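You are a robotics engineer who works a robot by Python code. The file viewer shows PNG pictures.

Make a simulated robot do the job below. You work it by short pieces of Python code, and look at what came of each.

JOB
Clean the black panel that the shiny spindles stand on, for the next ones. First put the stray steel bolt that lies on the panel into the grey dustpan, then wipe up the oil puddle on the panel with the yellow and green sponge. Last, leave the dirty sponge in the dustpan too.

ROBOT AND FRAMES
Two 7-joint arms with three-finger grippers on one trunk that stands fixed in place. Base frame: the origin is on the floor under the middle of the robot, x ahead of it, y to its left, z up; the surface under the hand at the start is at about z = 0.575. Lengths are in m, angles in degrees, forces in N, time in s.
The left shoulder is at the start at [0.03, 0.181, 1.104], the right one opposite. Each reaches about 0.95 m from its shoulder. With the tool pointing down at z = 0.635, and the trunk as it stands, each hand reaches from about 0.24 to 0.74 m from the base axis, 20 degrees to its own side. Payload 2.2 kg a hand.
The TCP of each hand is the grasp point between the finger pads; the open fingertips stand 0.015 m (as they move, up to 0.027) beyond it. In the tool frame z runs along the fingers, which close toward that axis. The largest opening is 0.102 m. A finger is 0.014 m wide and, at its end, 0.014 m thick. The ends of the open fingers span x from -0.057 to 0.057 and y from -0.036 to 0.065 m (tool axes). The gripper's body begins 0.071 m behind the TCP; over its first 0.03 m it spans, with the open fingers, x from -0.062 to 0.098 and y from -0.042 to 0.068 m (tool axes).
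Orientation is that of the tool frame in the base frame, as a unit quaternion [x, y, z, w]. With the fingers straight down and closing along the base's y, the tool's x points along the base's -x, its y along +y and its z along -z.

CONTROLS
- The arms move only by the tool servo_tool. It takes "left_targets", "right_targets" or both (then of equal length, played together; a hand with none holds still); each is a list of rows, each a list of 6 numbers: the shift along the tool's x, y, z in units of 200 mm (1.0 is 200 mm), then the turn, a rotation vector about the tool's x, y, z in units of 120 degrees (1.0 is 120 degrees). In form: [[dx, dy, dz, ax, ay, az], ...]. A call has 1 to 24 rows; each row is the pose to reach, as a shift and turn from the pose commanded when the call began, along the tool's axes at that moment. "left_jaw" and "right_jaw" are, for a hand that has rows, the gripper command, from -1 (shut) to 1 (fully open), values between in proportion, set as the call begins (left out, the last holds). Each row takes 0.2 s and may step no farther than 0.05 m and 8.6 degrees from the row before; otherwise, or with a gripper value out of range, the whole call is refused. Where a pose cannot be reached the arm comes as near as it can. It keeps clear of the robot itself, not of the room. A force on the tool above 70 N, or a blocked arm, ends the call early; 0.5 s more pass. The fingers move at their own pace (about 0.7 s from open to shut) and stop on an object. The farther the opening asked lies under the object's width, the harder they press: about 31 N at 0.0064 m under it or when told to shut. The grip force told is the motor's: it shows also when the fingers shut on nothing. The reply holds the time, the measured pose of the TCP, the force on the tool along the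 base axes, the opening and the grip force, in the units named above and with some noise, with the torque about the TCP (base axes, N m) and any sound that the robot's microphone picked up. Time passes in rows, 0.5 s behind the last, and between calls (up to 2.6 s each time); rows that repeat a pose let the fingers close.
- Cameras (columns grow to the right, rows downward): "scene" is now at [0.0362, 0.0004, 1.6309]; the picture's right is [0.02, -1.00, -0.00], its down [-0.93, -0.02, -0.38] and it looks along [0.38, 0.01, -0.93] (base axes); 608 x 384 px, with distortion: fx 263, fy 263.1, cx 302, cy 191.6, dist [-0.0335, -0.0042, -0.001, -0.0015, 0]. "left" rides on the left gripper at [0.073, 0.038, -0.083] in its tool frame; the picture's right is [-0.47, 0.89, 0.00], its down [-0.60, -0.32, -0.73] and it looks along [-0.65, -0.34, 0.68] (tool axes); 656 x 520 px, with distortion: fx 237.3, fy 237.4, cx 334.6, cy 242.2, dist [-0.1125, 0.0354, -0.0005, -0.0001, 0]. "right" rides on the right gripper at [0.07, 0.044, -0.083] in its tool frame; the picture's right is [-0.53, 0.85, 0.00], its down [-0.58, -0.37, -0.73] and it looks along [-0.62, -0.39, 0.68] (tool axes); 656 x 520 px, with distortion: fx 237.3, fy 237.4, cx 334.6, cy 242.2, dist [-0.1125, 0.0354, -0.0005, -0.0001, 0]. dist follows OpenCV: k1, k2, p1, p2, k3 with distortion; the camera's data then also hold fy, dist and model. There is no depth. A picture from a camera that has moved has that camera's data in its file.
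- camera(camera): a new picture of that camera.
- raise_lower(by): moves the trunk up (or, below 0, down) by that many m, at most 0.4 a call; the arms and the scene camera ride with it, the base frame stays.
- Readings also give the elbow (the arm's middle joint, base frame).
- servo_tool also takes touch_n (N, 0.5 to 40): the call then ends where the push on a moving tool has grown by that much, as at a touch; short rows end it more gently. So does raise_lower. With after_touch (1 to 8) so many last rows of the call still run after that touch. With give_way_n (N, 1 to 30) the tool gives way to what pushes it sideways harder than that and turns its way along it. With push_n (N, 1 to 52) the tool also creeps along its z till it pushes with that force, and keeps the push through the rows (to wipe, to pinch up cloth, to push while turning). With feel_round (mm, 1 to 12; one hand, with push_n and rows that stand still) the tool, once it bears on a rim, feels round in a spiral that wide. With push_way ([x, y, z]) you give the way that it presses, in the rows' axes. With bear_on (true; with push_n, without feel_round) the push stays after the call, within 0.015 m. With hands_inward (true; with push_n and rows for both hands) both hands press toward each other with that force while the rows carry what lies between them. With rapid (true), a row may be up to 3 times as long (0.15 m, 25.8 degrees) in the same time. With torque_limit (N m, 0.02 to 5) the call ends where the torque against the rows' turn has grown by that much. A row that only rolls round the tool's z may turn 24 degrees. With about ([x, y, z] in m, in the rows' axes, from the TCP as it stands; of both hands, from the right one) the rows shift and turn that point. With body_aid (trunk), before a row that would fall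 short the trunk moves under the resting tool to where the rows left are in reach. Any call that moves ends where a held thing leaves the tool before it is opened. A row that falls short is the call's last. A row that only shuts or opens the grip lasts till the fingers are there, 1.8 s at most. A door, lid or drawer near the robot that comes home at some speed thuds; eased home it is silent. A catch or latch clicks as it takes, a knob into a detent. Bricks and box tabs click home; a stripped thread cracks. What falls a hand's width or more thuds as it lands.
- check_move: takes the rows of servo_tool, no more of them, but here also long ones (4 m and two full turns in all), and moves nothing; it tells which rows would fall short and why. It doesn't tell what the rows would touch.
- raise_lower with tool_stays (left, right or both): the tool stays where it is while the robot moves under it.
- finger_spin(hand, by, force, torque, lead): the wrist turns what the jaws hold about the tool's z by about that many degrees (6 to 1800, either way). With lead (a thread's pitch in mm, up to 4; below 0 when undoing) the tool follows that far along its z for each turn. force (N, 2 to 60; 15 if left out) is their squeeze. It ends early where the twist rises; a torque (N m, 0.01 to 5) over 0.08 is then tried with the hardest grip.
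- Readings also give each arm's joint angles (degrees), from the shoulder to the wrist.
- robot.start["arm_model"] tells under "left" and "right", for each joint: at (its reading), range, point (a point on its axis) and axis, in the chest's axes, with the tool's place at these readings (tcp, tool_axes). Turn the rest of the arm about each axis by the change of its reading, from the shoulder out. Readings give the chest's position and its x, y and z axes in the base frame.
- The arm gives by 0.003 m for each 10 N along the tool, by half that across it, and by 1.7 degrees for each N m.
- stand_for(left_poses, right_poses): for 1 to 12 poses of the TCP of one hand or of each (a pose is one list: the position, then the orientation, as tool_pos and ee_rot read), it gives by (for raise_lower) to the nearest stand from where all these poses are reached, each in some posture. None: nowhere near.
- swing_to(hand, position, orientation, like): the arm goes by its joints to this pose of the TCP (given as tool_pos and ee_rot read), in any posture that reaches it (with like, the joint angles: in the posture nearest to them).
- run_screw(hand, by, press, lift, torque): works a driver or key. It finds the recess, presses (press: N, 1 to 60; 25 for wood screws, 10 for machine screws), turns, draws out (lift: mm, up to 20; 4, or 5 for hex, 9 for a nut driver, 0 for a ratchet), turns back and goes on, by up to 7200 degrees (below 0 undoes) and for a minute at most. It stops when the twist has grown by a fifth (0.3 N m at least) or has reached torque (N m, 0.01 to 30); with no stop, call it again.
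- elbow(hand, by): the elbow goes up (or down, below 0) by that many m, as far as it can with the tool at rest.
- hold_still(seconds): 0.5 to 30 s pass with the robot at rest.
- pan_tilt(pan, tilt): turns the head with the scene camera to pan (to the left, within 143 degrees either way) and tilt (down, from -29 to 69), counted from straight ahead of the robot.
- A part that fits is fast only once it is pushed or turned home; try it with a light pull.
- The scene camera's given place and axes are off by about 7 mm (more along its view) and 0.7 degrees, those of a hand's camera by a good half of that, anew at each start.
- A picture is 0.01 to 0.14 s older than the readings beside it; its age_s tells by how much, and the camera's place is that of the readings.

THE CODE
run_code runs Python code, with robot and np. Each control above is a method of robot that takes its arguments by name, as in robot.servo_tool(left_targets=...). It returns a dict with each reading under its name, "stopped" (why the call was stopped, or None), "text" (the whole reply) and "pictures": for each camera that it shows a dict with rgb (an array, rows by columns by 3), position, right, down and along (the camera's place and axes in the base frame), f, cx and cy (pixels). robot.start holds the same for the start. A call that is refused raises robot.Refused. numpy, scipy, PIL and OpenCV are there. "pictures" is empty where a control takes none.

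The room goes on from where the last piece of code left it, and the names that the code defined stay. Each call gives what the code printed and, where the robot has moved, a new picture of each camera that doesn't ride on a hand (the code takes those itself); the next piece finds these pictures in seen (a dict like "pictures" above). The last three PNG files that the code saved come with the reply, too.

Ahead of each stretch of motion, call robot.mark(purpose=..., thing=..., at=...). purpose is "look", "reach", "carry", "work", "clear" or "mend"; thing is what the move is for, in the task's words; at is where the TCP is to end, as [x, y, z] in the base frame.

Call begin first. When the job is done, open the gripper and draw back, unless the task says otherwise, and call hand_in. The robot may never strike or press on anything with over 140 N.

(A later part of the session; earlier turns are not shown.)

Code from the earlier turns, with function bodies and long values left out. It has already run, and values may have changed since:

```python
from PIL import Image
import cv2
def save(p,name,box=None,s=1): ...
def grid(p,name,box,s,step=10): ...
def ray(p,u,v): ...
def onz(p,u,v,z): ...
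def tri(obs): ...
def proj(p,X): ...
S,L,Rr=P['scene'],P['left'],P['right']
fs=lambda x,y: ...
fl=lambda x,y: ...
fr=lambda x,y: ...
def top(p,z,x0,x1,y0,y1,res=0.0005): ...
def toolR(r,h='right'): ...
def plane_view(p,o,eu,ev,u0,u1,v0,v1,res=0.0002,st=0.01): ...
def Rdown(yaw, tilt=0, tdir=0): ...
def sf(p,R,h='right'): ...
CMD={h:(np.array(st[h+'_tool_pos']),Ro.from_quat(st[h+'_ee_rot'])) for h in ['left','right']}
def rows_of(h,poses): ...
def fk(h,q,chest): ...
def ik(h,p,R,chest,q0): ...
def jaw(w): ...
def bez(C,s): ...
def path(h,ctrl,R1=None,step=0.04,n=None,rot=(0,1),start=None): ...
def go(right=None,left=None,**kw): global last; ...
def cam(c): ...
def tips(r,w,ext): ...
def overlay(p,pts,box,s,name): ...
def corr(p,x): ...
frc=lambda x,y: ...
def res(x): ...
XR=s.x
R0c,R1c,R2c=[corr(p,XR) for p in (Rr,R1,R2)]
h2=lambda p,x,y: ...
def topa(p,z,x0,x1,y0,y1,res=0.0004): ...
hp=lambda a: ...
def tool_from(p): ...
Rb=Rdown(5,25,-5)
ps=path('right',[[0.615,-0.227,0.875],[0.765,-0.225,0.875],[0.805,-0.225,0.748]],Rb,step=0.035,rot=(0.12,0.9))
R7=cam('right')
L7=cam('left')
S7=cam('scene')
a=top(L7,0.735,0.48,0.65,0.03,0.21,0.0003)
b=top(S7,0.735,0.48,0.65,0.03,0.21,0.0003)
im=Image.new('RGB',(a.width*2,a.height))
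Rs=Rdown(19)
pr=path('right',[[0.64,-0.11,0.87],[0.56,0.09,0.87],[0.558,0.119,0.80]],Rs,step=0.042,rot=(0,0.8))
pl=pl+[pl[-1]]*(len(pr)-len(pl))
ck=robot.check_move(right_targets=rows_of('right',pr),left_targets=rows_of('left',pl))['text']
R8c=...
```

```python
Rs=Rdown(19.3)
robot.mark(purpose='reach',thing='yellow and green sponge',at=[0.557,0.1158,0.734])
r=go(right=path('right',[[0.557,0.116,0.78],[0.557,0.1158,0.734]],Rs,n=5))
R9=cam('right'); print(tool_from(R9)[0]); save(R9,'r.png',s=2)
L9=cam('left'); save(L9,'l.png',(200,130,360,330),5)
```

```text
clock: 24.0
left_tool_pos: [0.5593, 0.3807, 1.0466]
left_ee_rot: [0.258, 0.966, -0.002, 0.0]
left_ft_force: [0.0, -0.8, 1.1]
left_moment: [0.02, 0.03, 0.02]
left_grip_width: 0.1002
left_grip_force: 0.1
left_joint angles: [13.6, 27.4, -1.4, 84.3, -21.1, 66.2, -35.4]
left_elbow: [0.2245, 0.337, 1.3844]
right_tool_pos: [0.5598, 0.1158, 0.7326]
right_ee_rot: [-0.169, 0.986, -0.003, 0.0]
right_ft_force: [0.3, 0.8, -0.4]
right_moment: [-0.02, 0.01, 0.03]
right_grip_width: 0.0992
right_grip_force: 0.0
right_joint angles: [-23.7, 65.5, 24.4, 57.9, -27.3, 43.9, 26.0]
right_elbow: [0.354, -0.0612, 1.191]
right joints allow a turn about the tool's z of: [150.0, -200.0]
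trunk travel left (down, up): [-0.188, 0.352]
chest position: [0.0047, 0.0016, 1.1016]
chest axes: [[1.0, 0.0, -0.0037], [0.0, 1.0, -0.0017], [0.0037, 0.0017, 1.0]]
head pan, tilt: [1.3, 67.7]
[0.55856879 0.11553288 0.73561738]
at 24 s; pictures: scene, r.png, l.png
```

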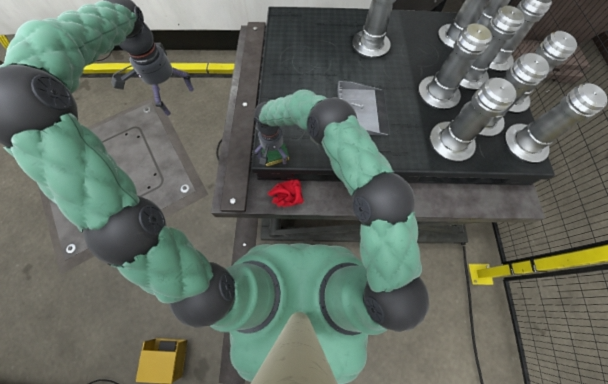

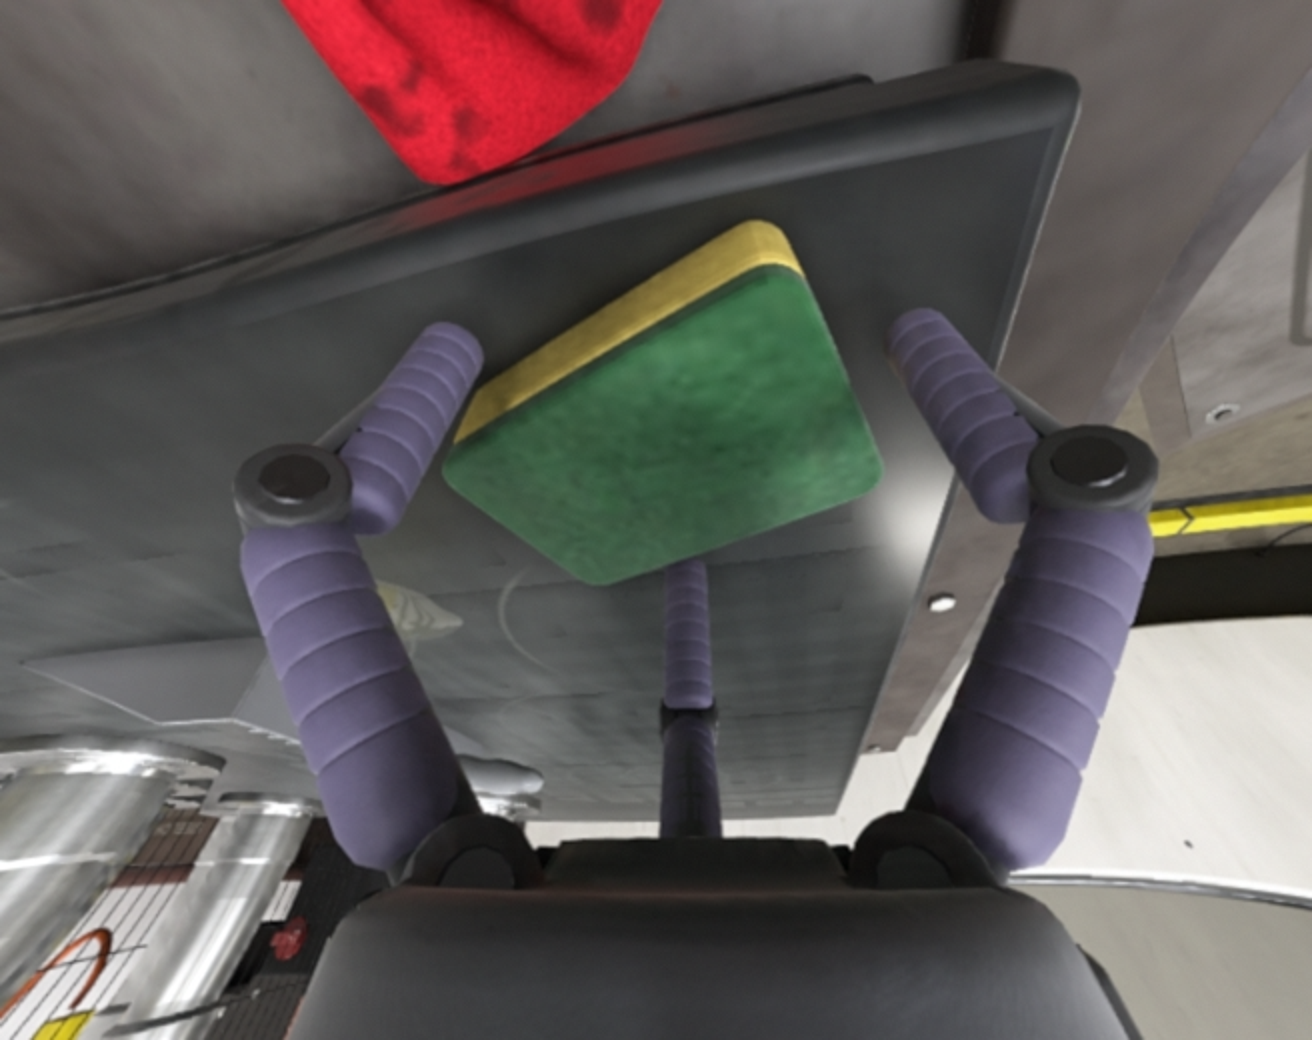

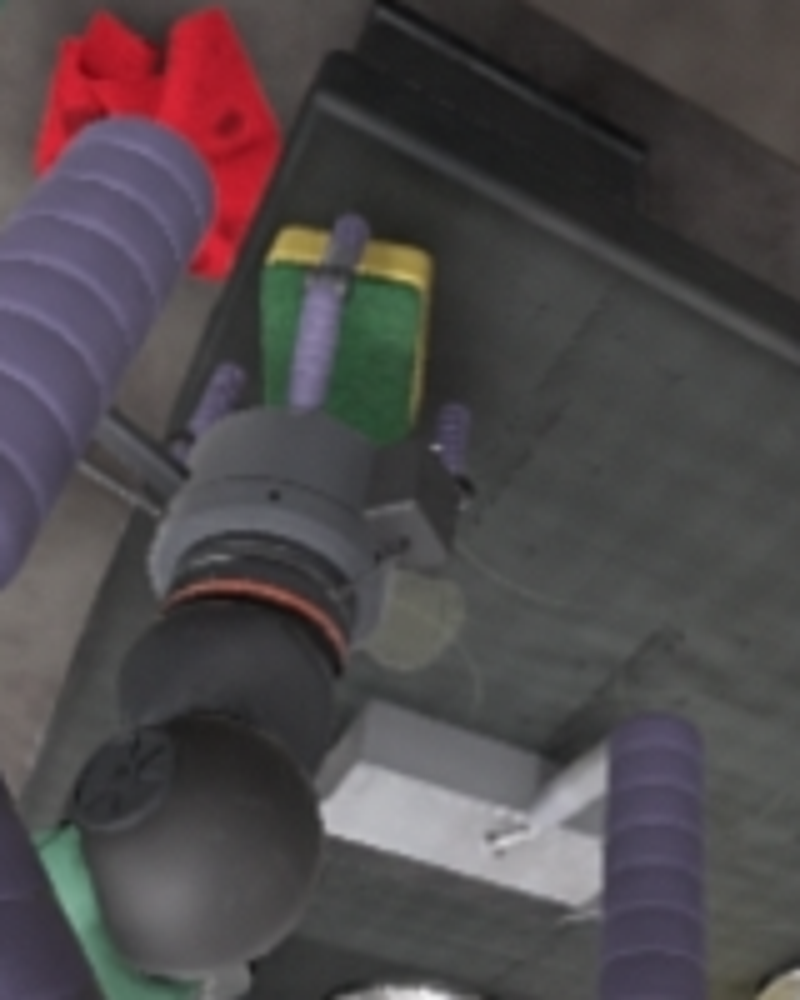

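```python
R9c=corr(R9,XR)
for a,b in [((610,446),(598,584)),((816,335),(883,470)),((499,338),(444,470)),((722,172),(780,264)),((720,153),(762,220))]:
    print(tri([h2(R8c,*a),h2(R9c,*b)]))
r=go(right=[CMD['right']],right_jaw=2*0.072/0.102-1)
R10=cam('right'); print(tool_from(R10)[0]); save(R10,'r.png',(150,80,520,330),3)
S10=cam('scene'); save(S10,'s.png',(230,40,480,230),5)
```

```text
(array([0.5998, 0.0802, 0.7388]), [0.0004, 0.0004])
(array([0.5694, 0.1627, 0.7358]), [0.0, 0.0])
(array([0.546 , 0.0583, 0.7365]), [0.0001, 0.0001])
(array([0.5133, 0.14  , 0.7395]), [0.0007, 0.0007])
(array([0.5141, 0.1407, 0.7143]), [0.0002, 0.0002])
clock: 24.9
left_tool_pos: [0.5592, 0.3807, 1.0466]
left_ee_rot: [0.258, 0.966, -0.002, 0.0]
left_ft_force: [0.5, 0.0, 0.3]
left_mean force: [-0.14, -0.12, 0.05]
left_moment: [-0.02, 0.0, 0.01]
left_grip_width: 0.1002
left_grip_force: 0.0
left_joint angles: [13.6, 27.4, -1.4, 84.2, -21.1, 66.2, -35.4]
left_elbow: [0.2245, 0.337, 1.3844]
right_tool_pos: [0.5595, 0.1161, 0.7342]
right_ee_rot: [-0.169, 0.986, -0.003, -0.001]
right_ft_force: [-0.5, 0.0, 2.6]
right_mean force: [-0.56, -0.15, 1.04]
right_moment: [0.03, 0.01, 0.0]
right_grip_width: 0.0695
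right_grip_force: 3.2
right_joint angles: [-23.7, 65.5, 24.3, 57.8, -27.2, 44.2, 25.9]
right_elbow: [0.354, -0.0612, 1.191]
right joints allow a turn about the tool's z of: [150.0, -200.0]
trunk travel left (down, up): [-0.188, 0.352]
chest position: [0.0045, 0.0016, 1.1016]
chest axes: [[1.0, 0.0, -0.0035], [0.0, 1.0, -0.0017], [0.0035, 0.0017, 1.0]]
head pan, tilt: [1.3, 67.7]
[0.5594807  0.11533618 0.73500429]
at 25 s; pictures: scene, r.png, s.png
```

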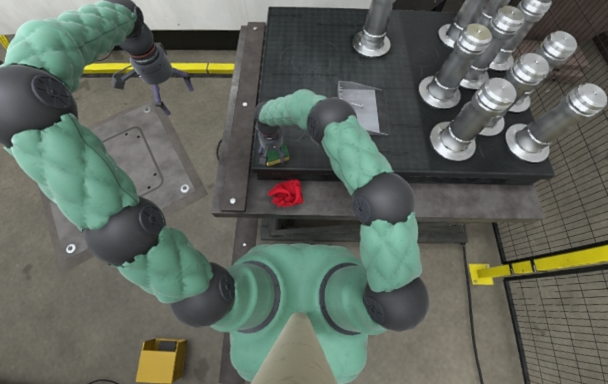

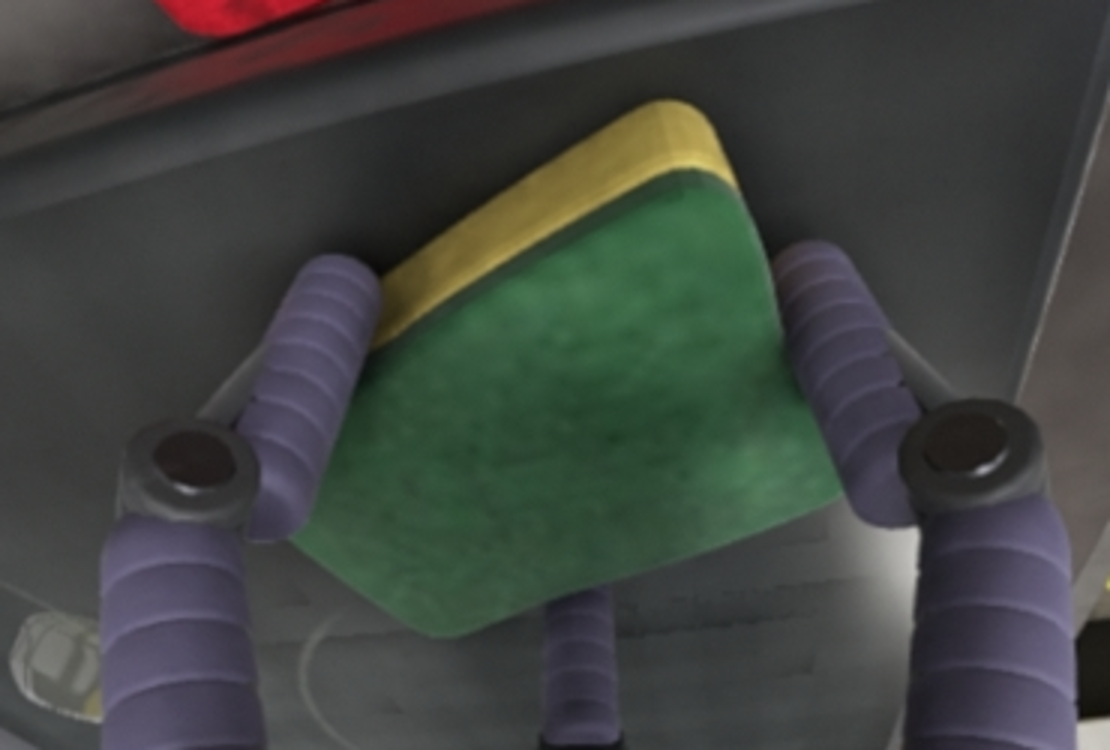

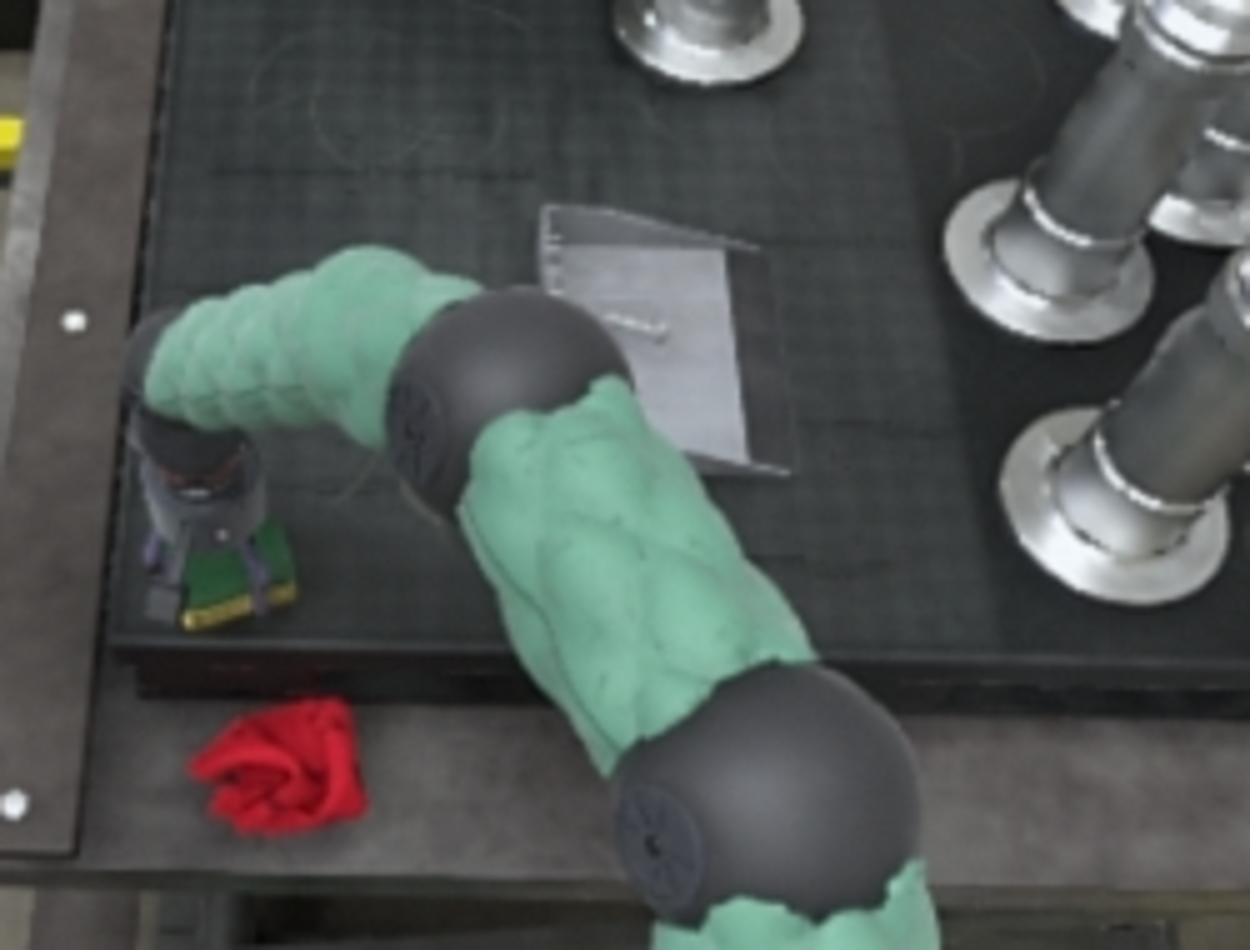

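```python
r=go(right=[(CMD['right'][0]+[0,0,0.002],Rs)]*3,right_jaw=2*0.056/0.102-1)
R10=cam('right'); print(tool_from(R10)[0]); save(R10,'r.png',(150,80,520,330),3)
R10c=corr(R10,XR)
top(R10c,0.737,0.48,0.65,0.03,0.21,0.0002).save('t.png')
top(R0c,0.701,0.56,0.76,-0.2,0.06,0.00025).save('p.png')
```

```text
clock: 25.6
left_tool_pos: [0.5593, 0.3808, 1.0465]
left_ee_rot: [0.258, 0.966, -0.002, 0.0]
left_ft_force: [-1.0, -0.5, -0.7]
left_mean force: [-0.37, -0.24, -0.05]
left_moment: [-0.02, 0.0, -0.01]
left_grip_width: 0.1002
left_grip_force: 0.1
left_joint angles: [13.6, 27.5, -1.4, 84.2, -21.1, 66.2, -35.4]
left_elbow: [0.2245, 0.337, 1.3844]
right_tool_pos: [0.5593, 0.117, 0.7359]
right_ee_rot: [-0.169, 0.986, -0.002, -0.001]
right_ft_force: [-0.2, -0.3, 2.2]
right_mean force: [-0.23, 0.07, 3.03]
right_moment: [0.0, 0.0, -0.01]
right_grip_width: 0.0552
right_grip_force: 6.8
right_joint angles: [-23.8, 65.1, 24.4, 58.2, -27.2, 44.0, 26.0]
right_elbow: [0.3554, -0.062, 1.1924]
right joints allow a turn about the tool's z of: [150.0, -200.0]
trunk travel left (down, up): [-0.188, 0.352]
chest position: [0.0045, 0.0016, 1.1016]
chest axes: [[1.0, 0.0, -0.0035], [0.0, 1.0, -0.0018], [0.0035, 0.0018, 1.0]]
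head pan, tilt: [1.3, 67.7]
[0.55701    0.11526336 0.73747087]
at 26 s; pictures: scene, r.png, t.png, p.png
```

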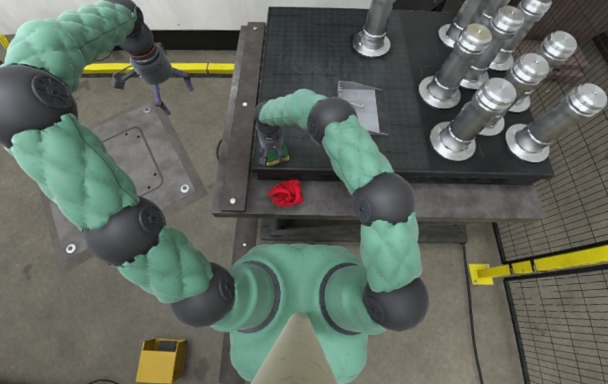

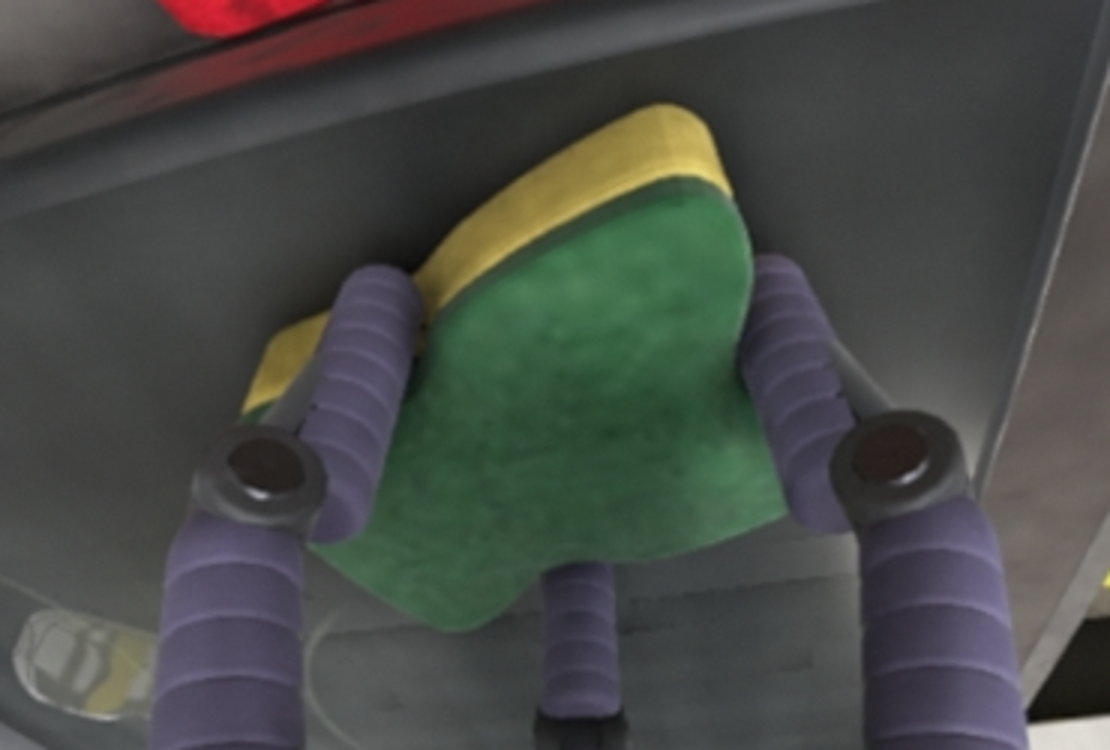

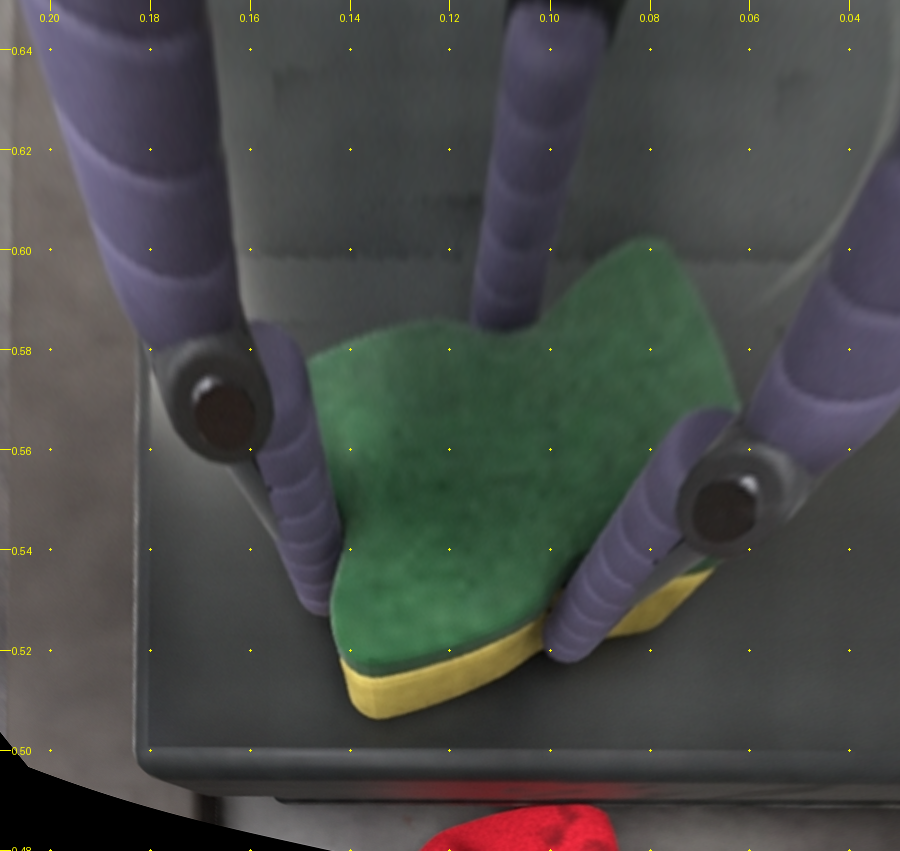

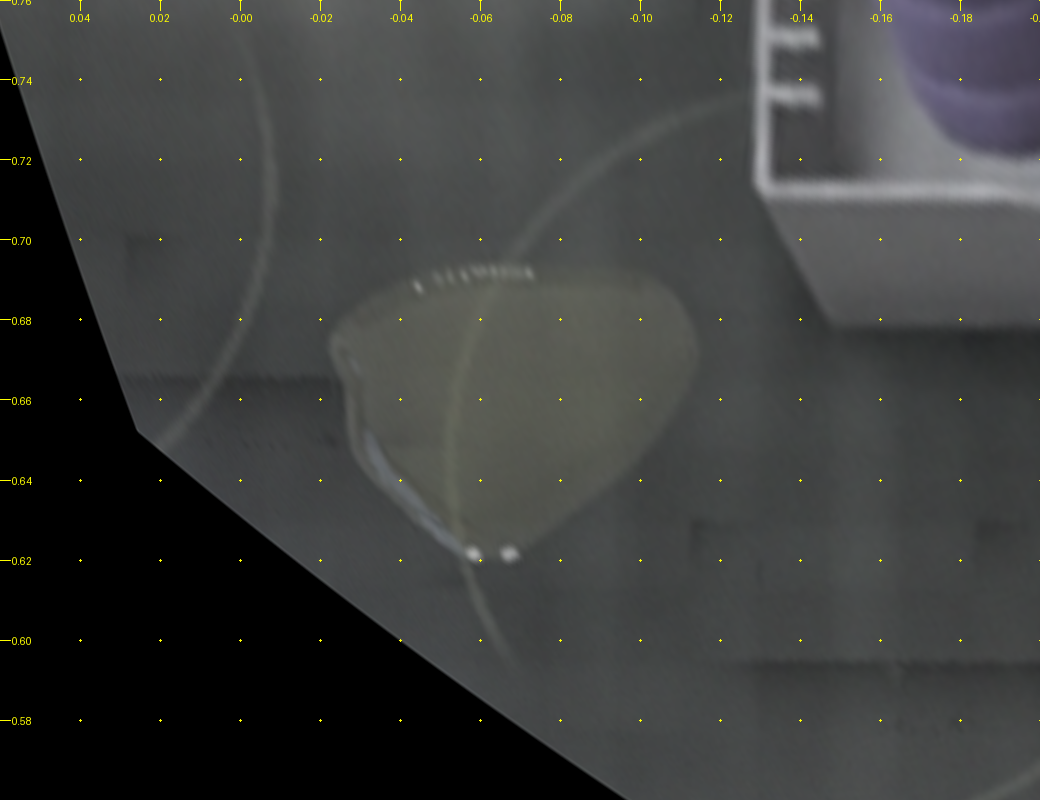

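```python
Rw=Rdown(0)
robot.mark(purpose='carry',thing='yellow and green sponge to the oil puddle',at=[0.580,-0.078,0.738])
r=go(right=path('right',[[0.557,0.11,0.785],[0.572,-0.07,0.785],[0.580,-0.078,0.738]],Rw,step=0.035,rot=(0.1,0.85)))
R11=cam('right'); R11c=corr(R11,XR); print(tool_from(R11)[0]); save(R11,'r.png',s=2)
L11=cam('left'); save(L11,'l.png',(220,180,350,330),6)
top(R11c,0.701,0.52,0.78,-0.22,0.06,0.0003).save('p.png')
```

```text
clock: 27.8
left_tool_pos: [0.5593, 0.3808, 1.0466]
left_ee_rot: [0.258, 0.966, -0.002, 0.0]
left_ft_force: [-0.2, 0.9, -0.1]
left_moment: [-0.04, -0.01, -0.01]
left_grip_width: 0.1002
left_grip_force: 0.2
left_joint angles: [13.7, 27.5, -1.4, 84.2, -21.1, 66.2, -35.6]
left_elbow: [0.2245, 0.337, 1.3844]
right_tool_pos: [0.5811, -0.0781, 0.7387]
right_ee_rot: [-0.001, 1.0, 0.001, 0.001]
right_ft_force: [-0.6, 1.1, 1.9]
right_moment: [0.01, 0.02, -0.01]
right_grip_width: 0.0552
right_grip_force: 6.7
right_joint angles: [-5.2, 50.3, 29.7, 68.5, -33.7, 37.8, 32.9]
right_elbow: [0.362, -0.1954, 1.2223]
right joints allow a turn about the tool's z of: [140.0, -200.0]
trunk travel left (down, up): [-0.188, 0.352]
chest position: [0.0036, 0.0006, 1.1029]
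chest axes: [[1.0, 0.0, -0.0036], [0.0, 1.0, -0.0011], [0.0036, 0.0011, 1.0]]
head pan, tilt: [1.3, 67.7]
[ 0.57967797 -0.07724011  0.73988995]
at 28 s; pictures: scene, r.png, l.png, p.png
```

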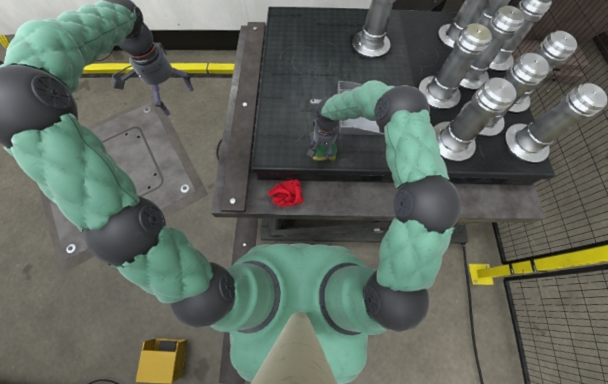

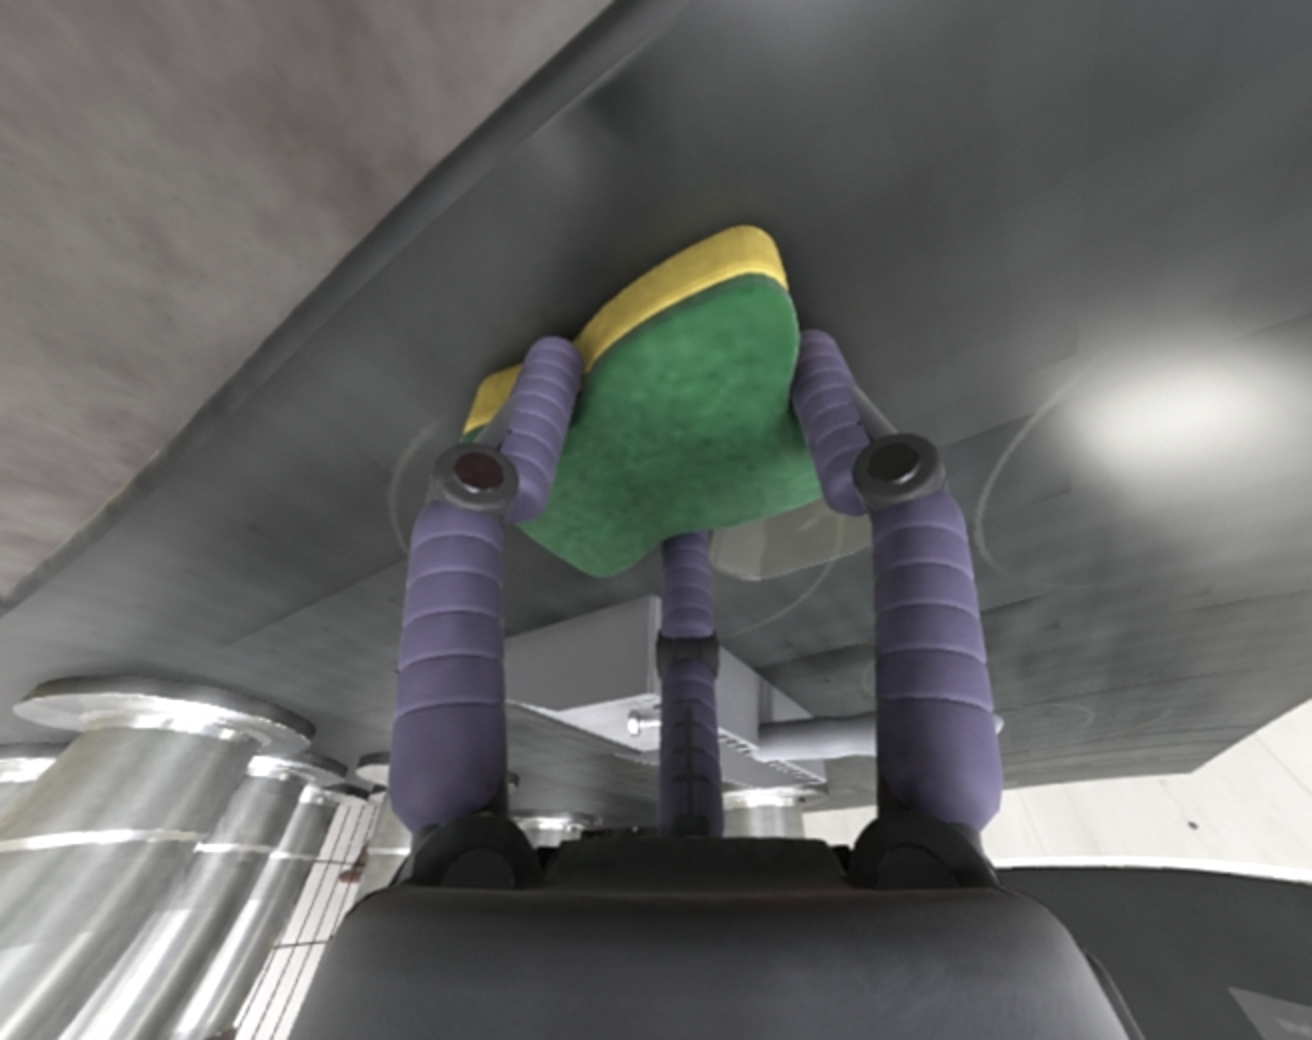

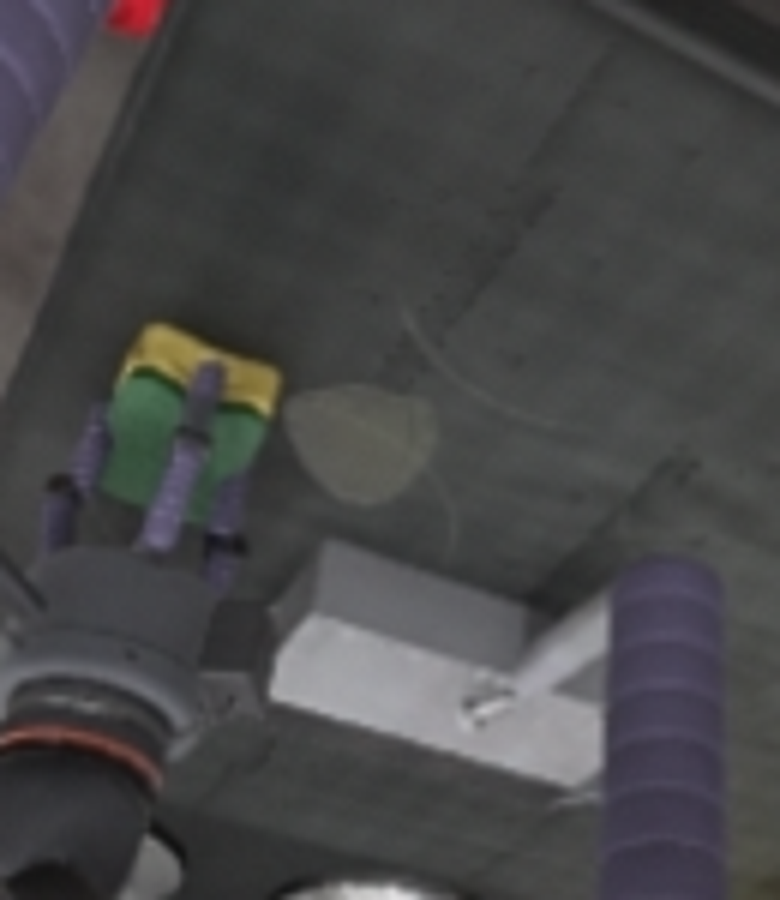

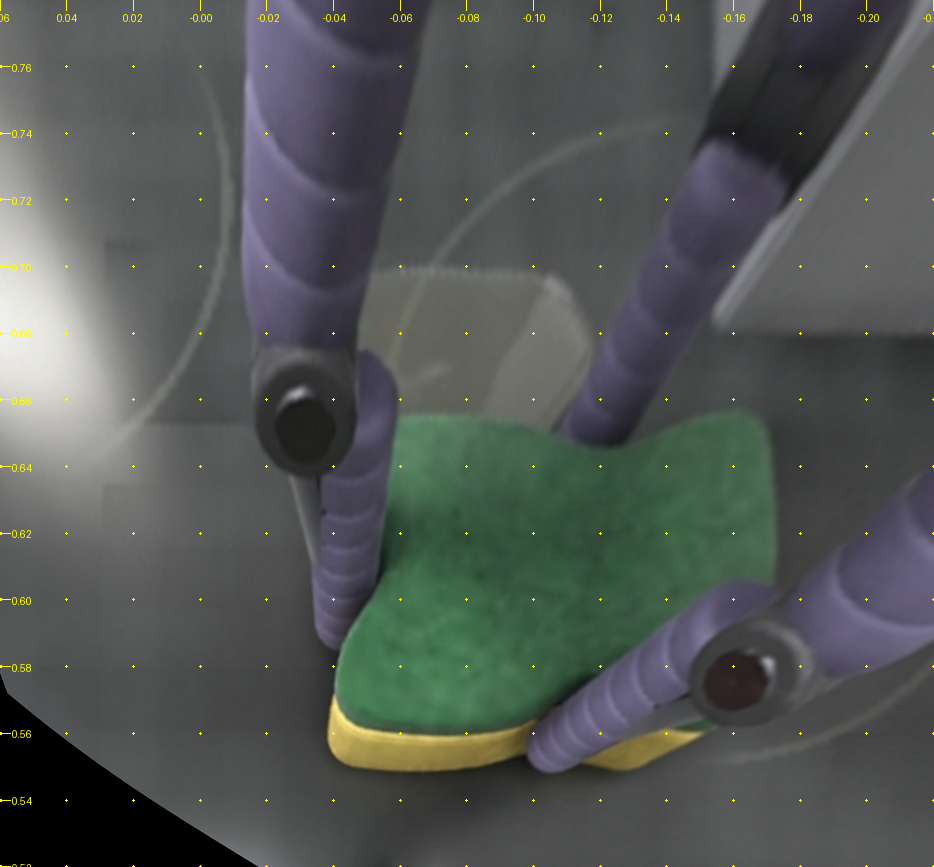

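```python
def resample(Q,n):
    Q=np.array(Q); d=np.r_[0,np.cumsum(np.linalg.norm(np.diff(Q,axis=0),axis=1))]
    w=np.ones(n); w[0]=w[-1]=0.35; w[1]=w[-2]=0.75; s=np.cumsum(w)/w.sum()*d[-1]
    return np.stack([np.interp(s,d,Q[:,i]) for i in range(Q.shape[1])],1)
z=CMD['right'][0][2]
Q=[[0.580,-0.078]]+[[0.692+0.019*np.cos(a),-0.059+0.019*np.sin(a)] for a in np.radians(np.linspace(-90,90,13))]+[[0.580,-0.040]]
ps=[([x,y,z],Rw) for x,y in resample(Q,24)]
ck=robot.check_move(right_targets=rows_of('right',ps))['text']; print(ck)
if 'every row' in ck:
    robot.mark(purpose='work',thing='wipe up the oil puddle with the sponge',at=[0.580,-0.040,0.735])
    r=go(right=ps,push_n=5)
    R12=cam('right'); R12c=corr(R12,XR); print(tool_from(R12)[0]); save(R12,'r.png',s=2)
    L12=cam('left'); save(L12,'l.png',(220,180,350,330),6)
    top(R12c,0.702,0.52,0.78,-0.22,0.06,0.0003).save('p.png')
```

```text
every row is in reach
clock: 33.0
left_tool_pos: [0.5593, 0.3807, 1.0466]
left_ee_rot: [0.258, 0.966, -0.002, 0.0]
left_ft_force: [-1.3, 0.2, 0.2]
left_moment: [0.03, 0.01, 0.0]
left_grip_width: 0.1002
left_grip_force: 0.0
left_joint angles: [13.6, 27.5, -1.4, 84.2, -21.1, 66.2, -35.5]
left_elbow: [0.2276, 0.3329, 1.3849]
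right_tool_pos: [0.5826, -0.0408, 0.7338]
right_ee_rot: [-0.002, 1.0, 0.0, 0.006]
right_ft_force: [2.5, -0.7, 5.0]
right_moment: [-0.01, -0.03, -0.01]
right_grip_width: 0.0552
right_grip_force: 6.5
right_joint angles: [-8.7, 53.1, 30.1, 65.4, -33.1, 38.6, 35.8]
right_elbow: [0.3686, -0.1661, 1.2117]
right joints allow a turn about the tool's z of: [140.0, -210.0]
trunk travel left (down, up): [-0.188, 0.352]
chest position: [0.0035, 0.0007, 1.1029]
chest axes: [[1.0, 0.0, -0.0035], [0.0, 1.0, -0.0012], [0.0035, 0.0012, 1.0]]
head pan, tilt: [1.3, 67.7]
[ 0.58165486 -0.04042048  0.73494092]
at 33 s; pictures: scene, r.png, l.png, p.png
```

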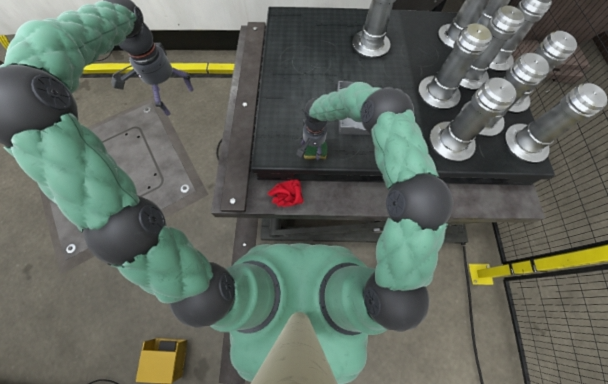

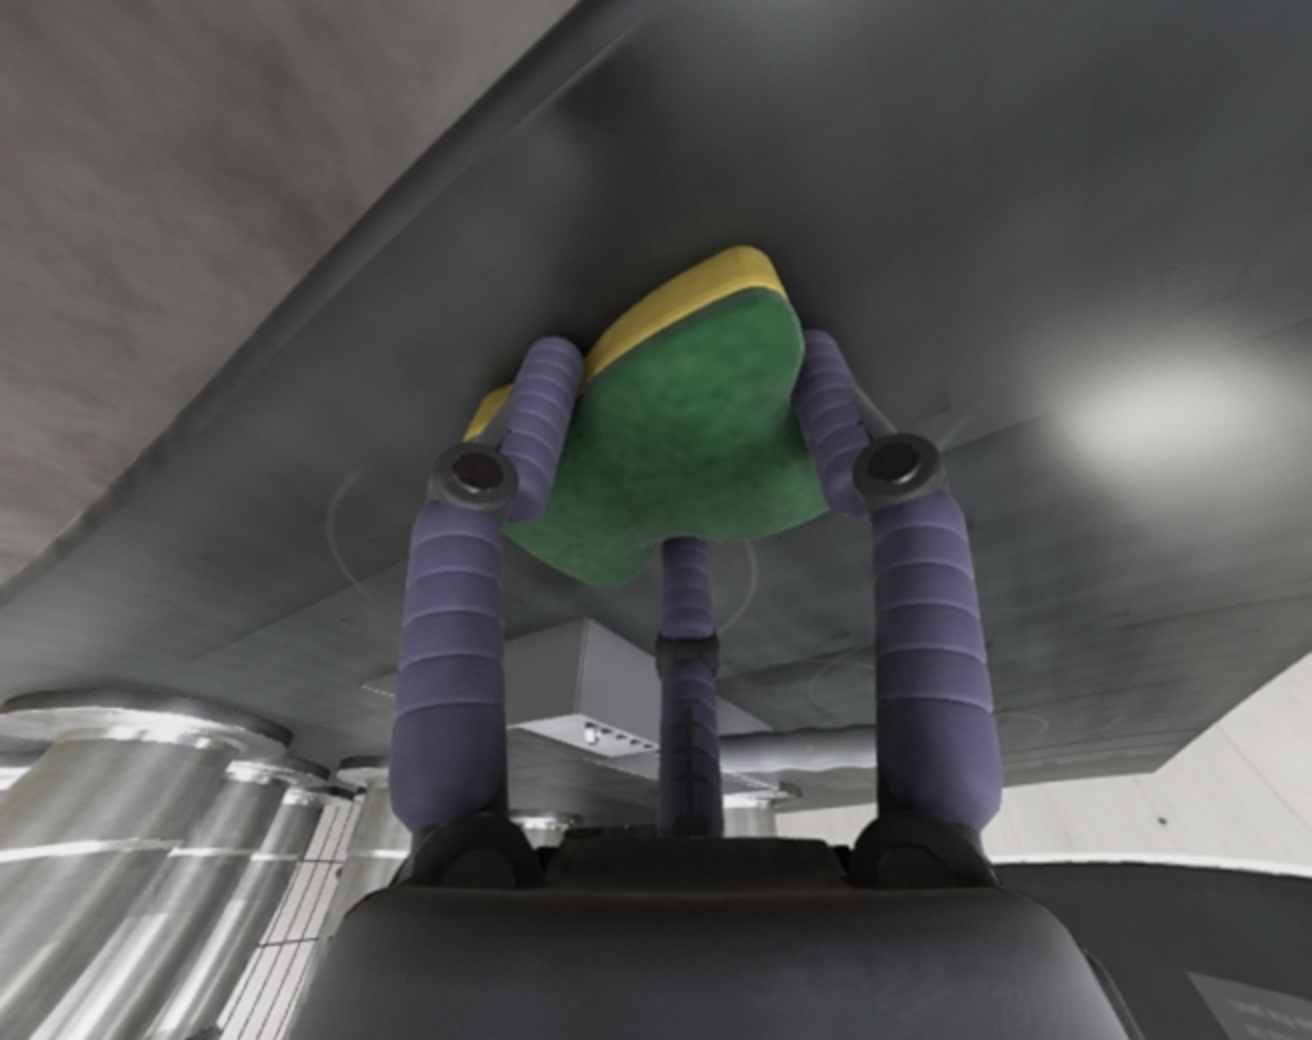

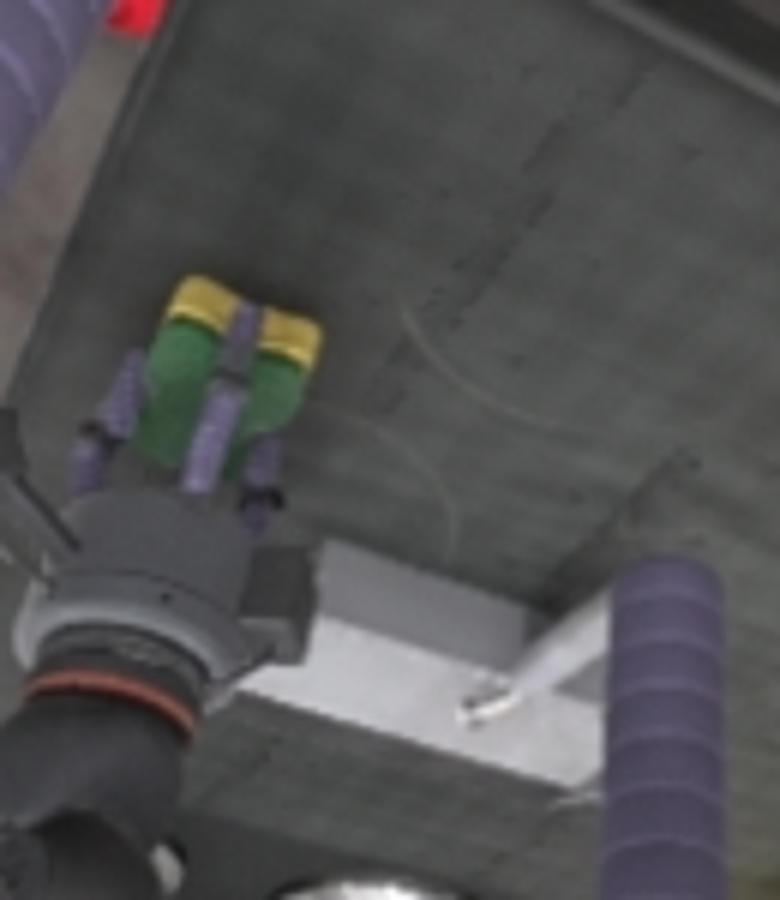

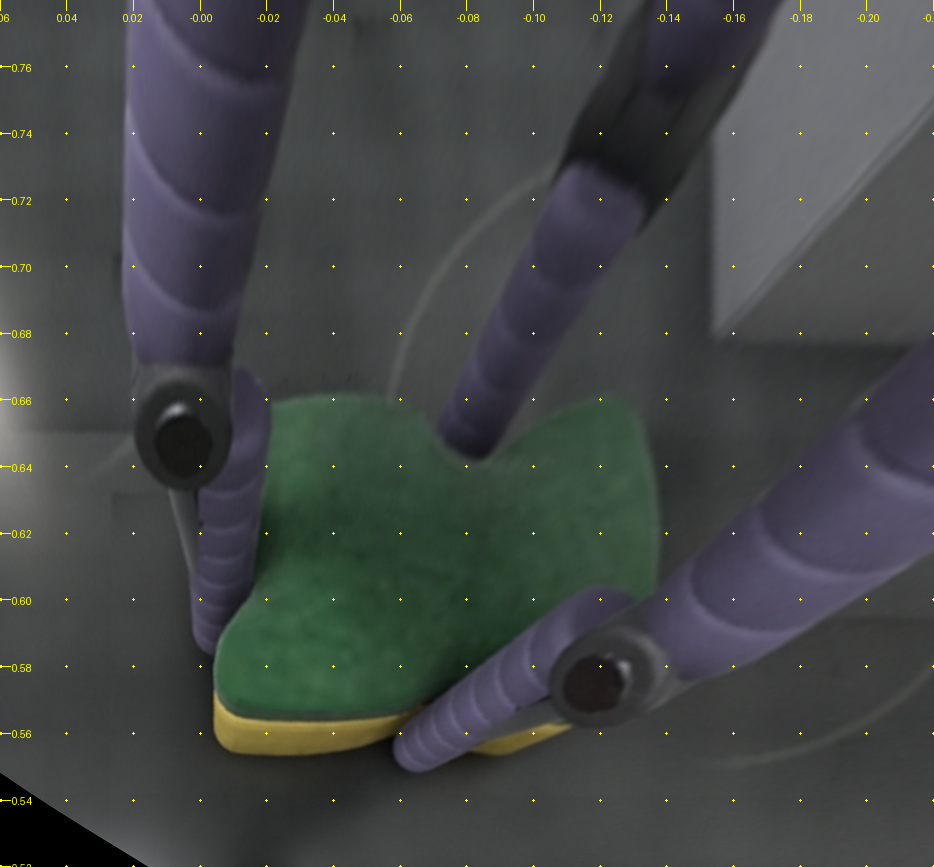

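```python
def avg(c,n=8):
    ps=[cam(c) for _ in range(n)]; q=dict(ps[-1]); q['rgb']=np.mean([np.asarray(p['rgb'],float) for p in ps],0); return q
def enh(p,box=(0.52,0.78,-0.2,0.06),res=0.0005):
    a=topa(p,0.702,*box,res=res); med=np.median(a.reshape(-1,3),0)
    e=np.clip((a-med)*5+128,0,255); yb=cv2.GaussianBlur((a[...,0]+a[...,1])/2-a[...,2],(0,0),2); yb=np.clip((yb-np.median(yb))*16+100,0,255)
    return np.vstack([e,np.repeat(yb[...,None],3,2)]).astype(np.uint8)
La=avg('left'); Ra=corr(avg('right'),XR); Sa=avg('scene')
Image.fromarray(np.hstack([enh(L11),enh(La),enh(Ra)])).save('e.png')
Image.fromarray(np.hstack([enh(S),enh(Sa)])).save('e2.png')
```

```text
at 33 s; pictures: e.png, e2.png
```

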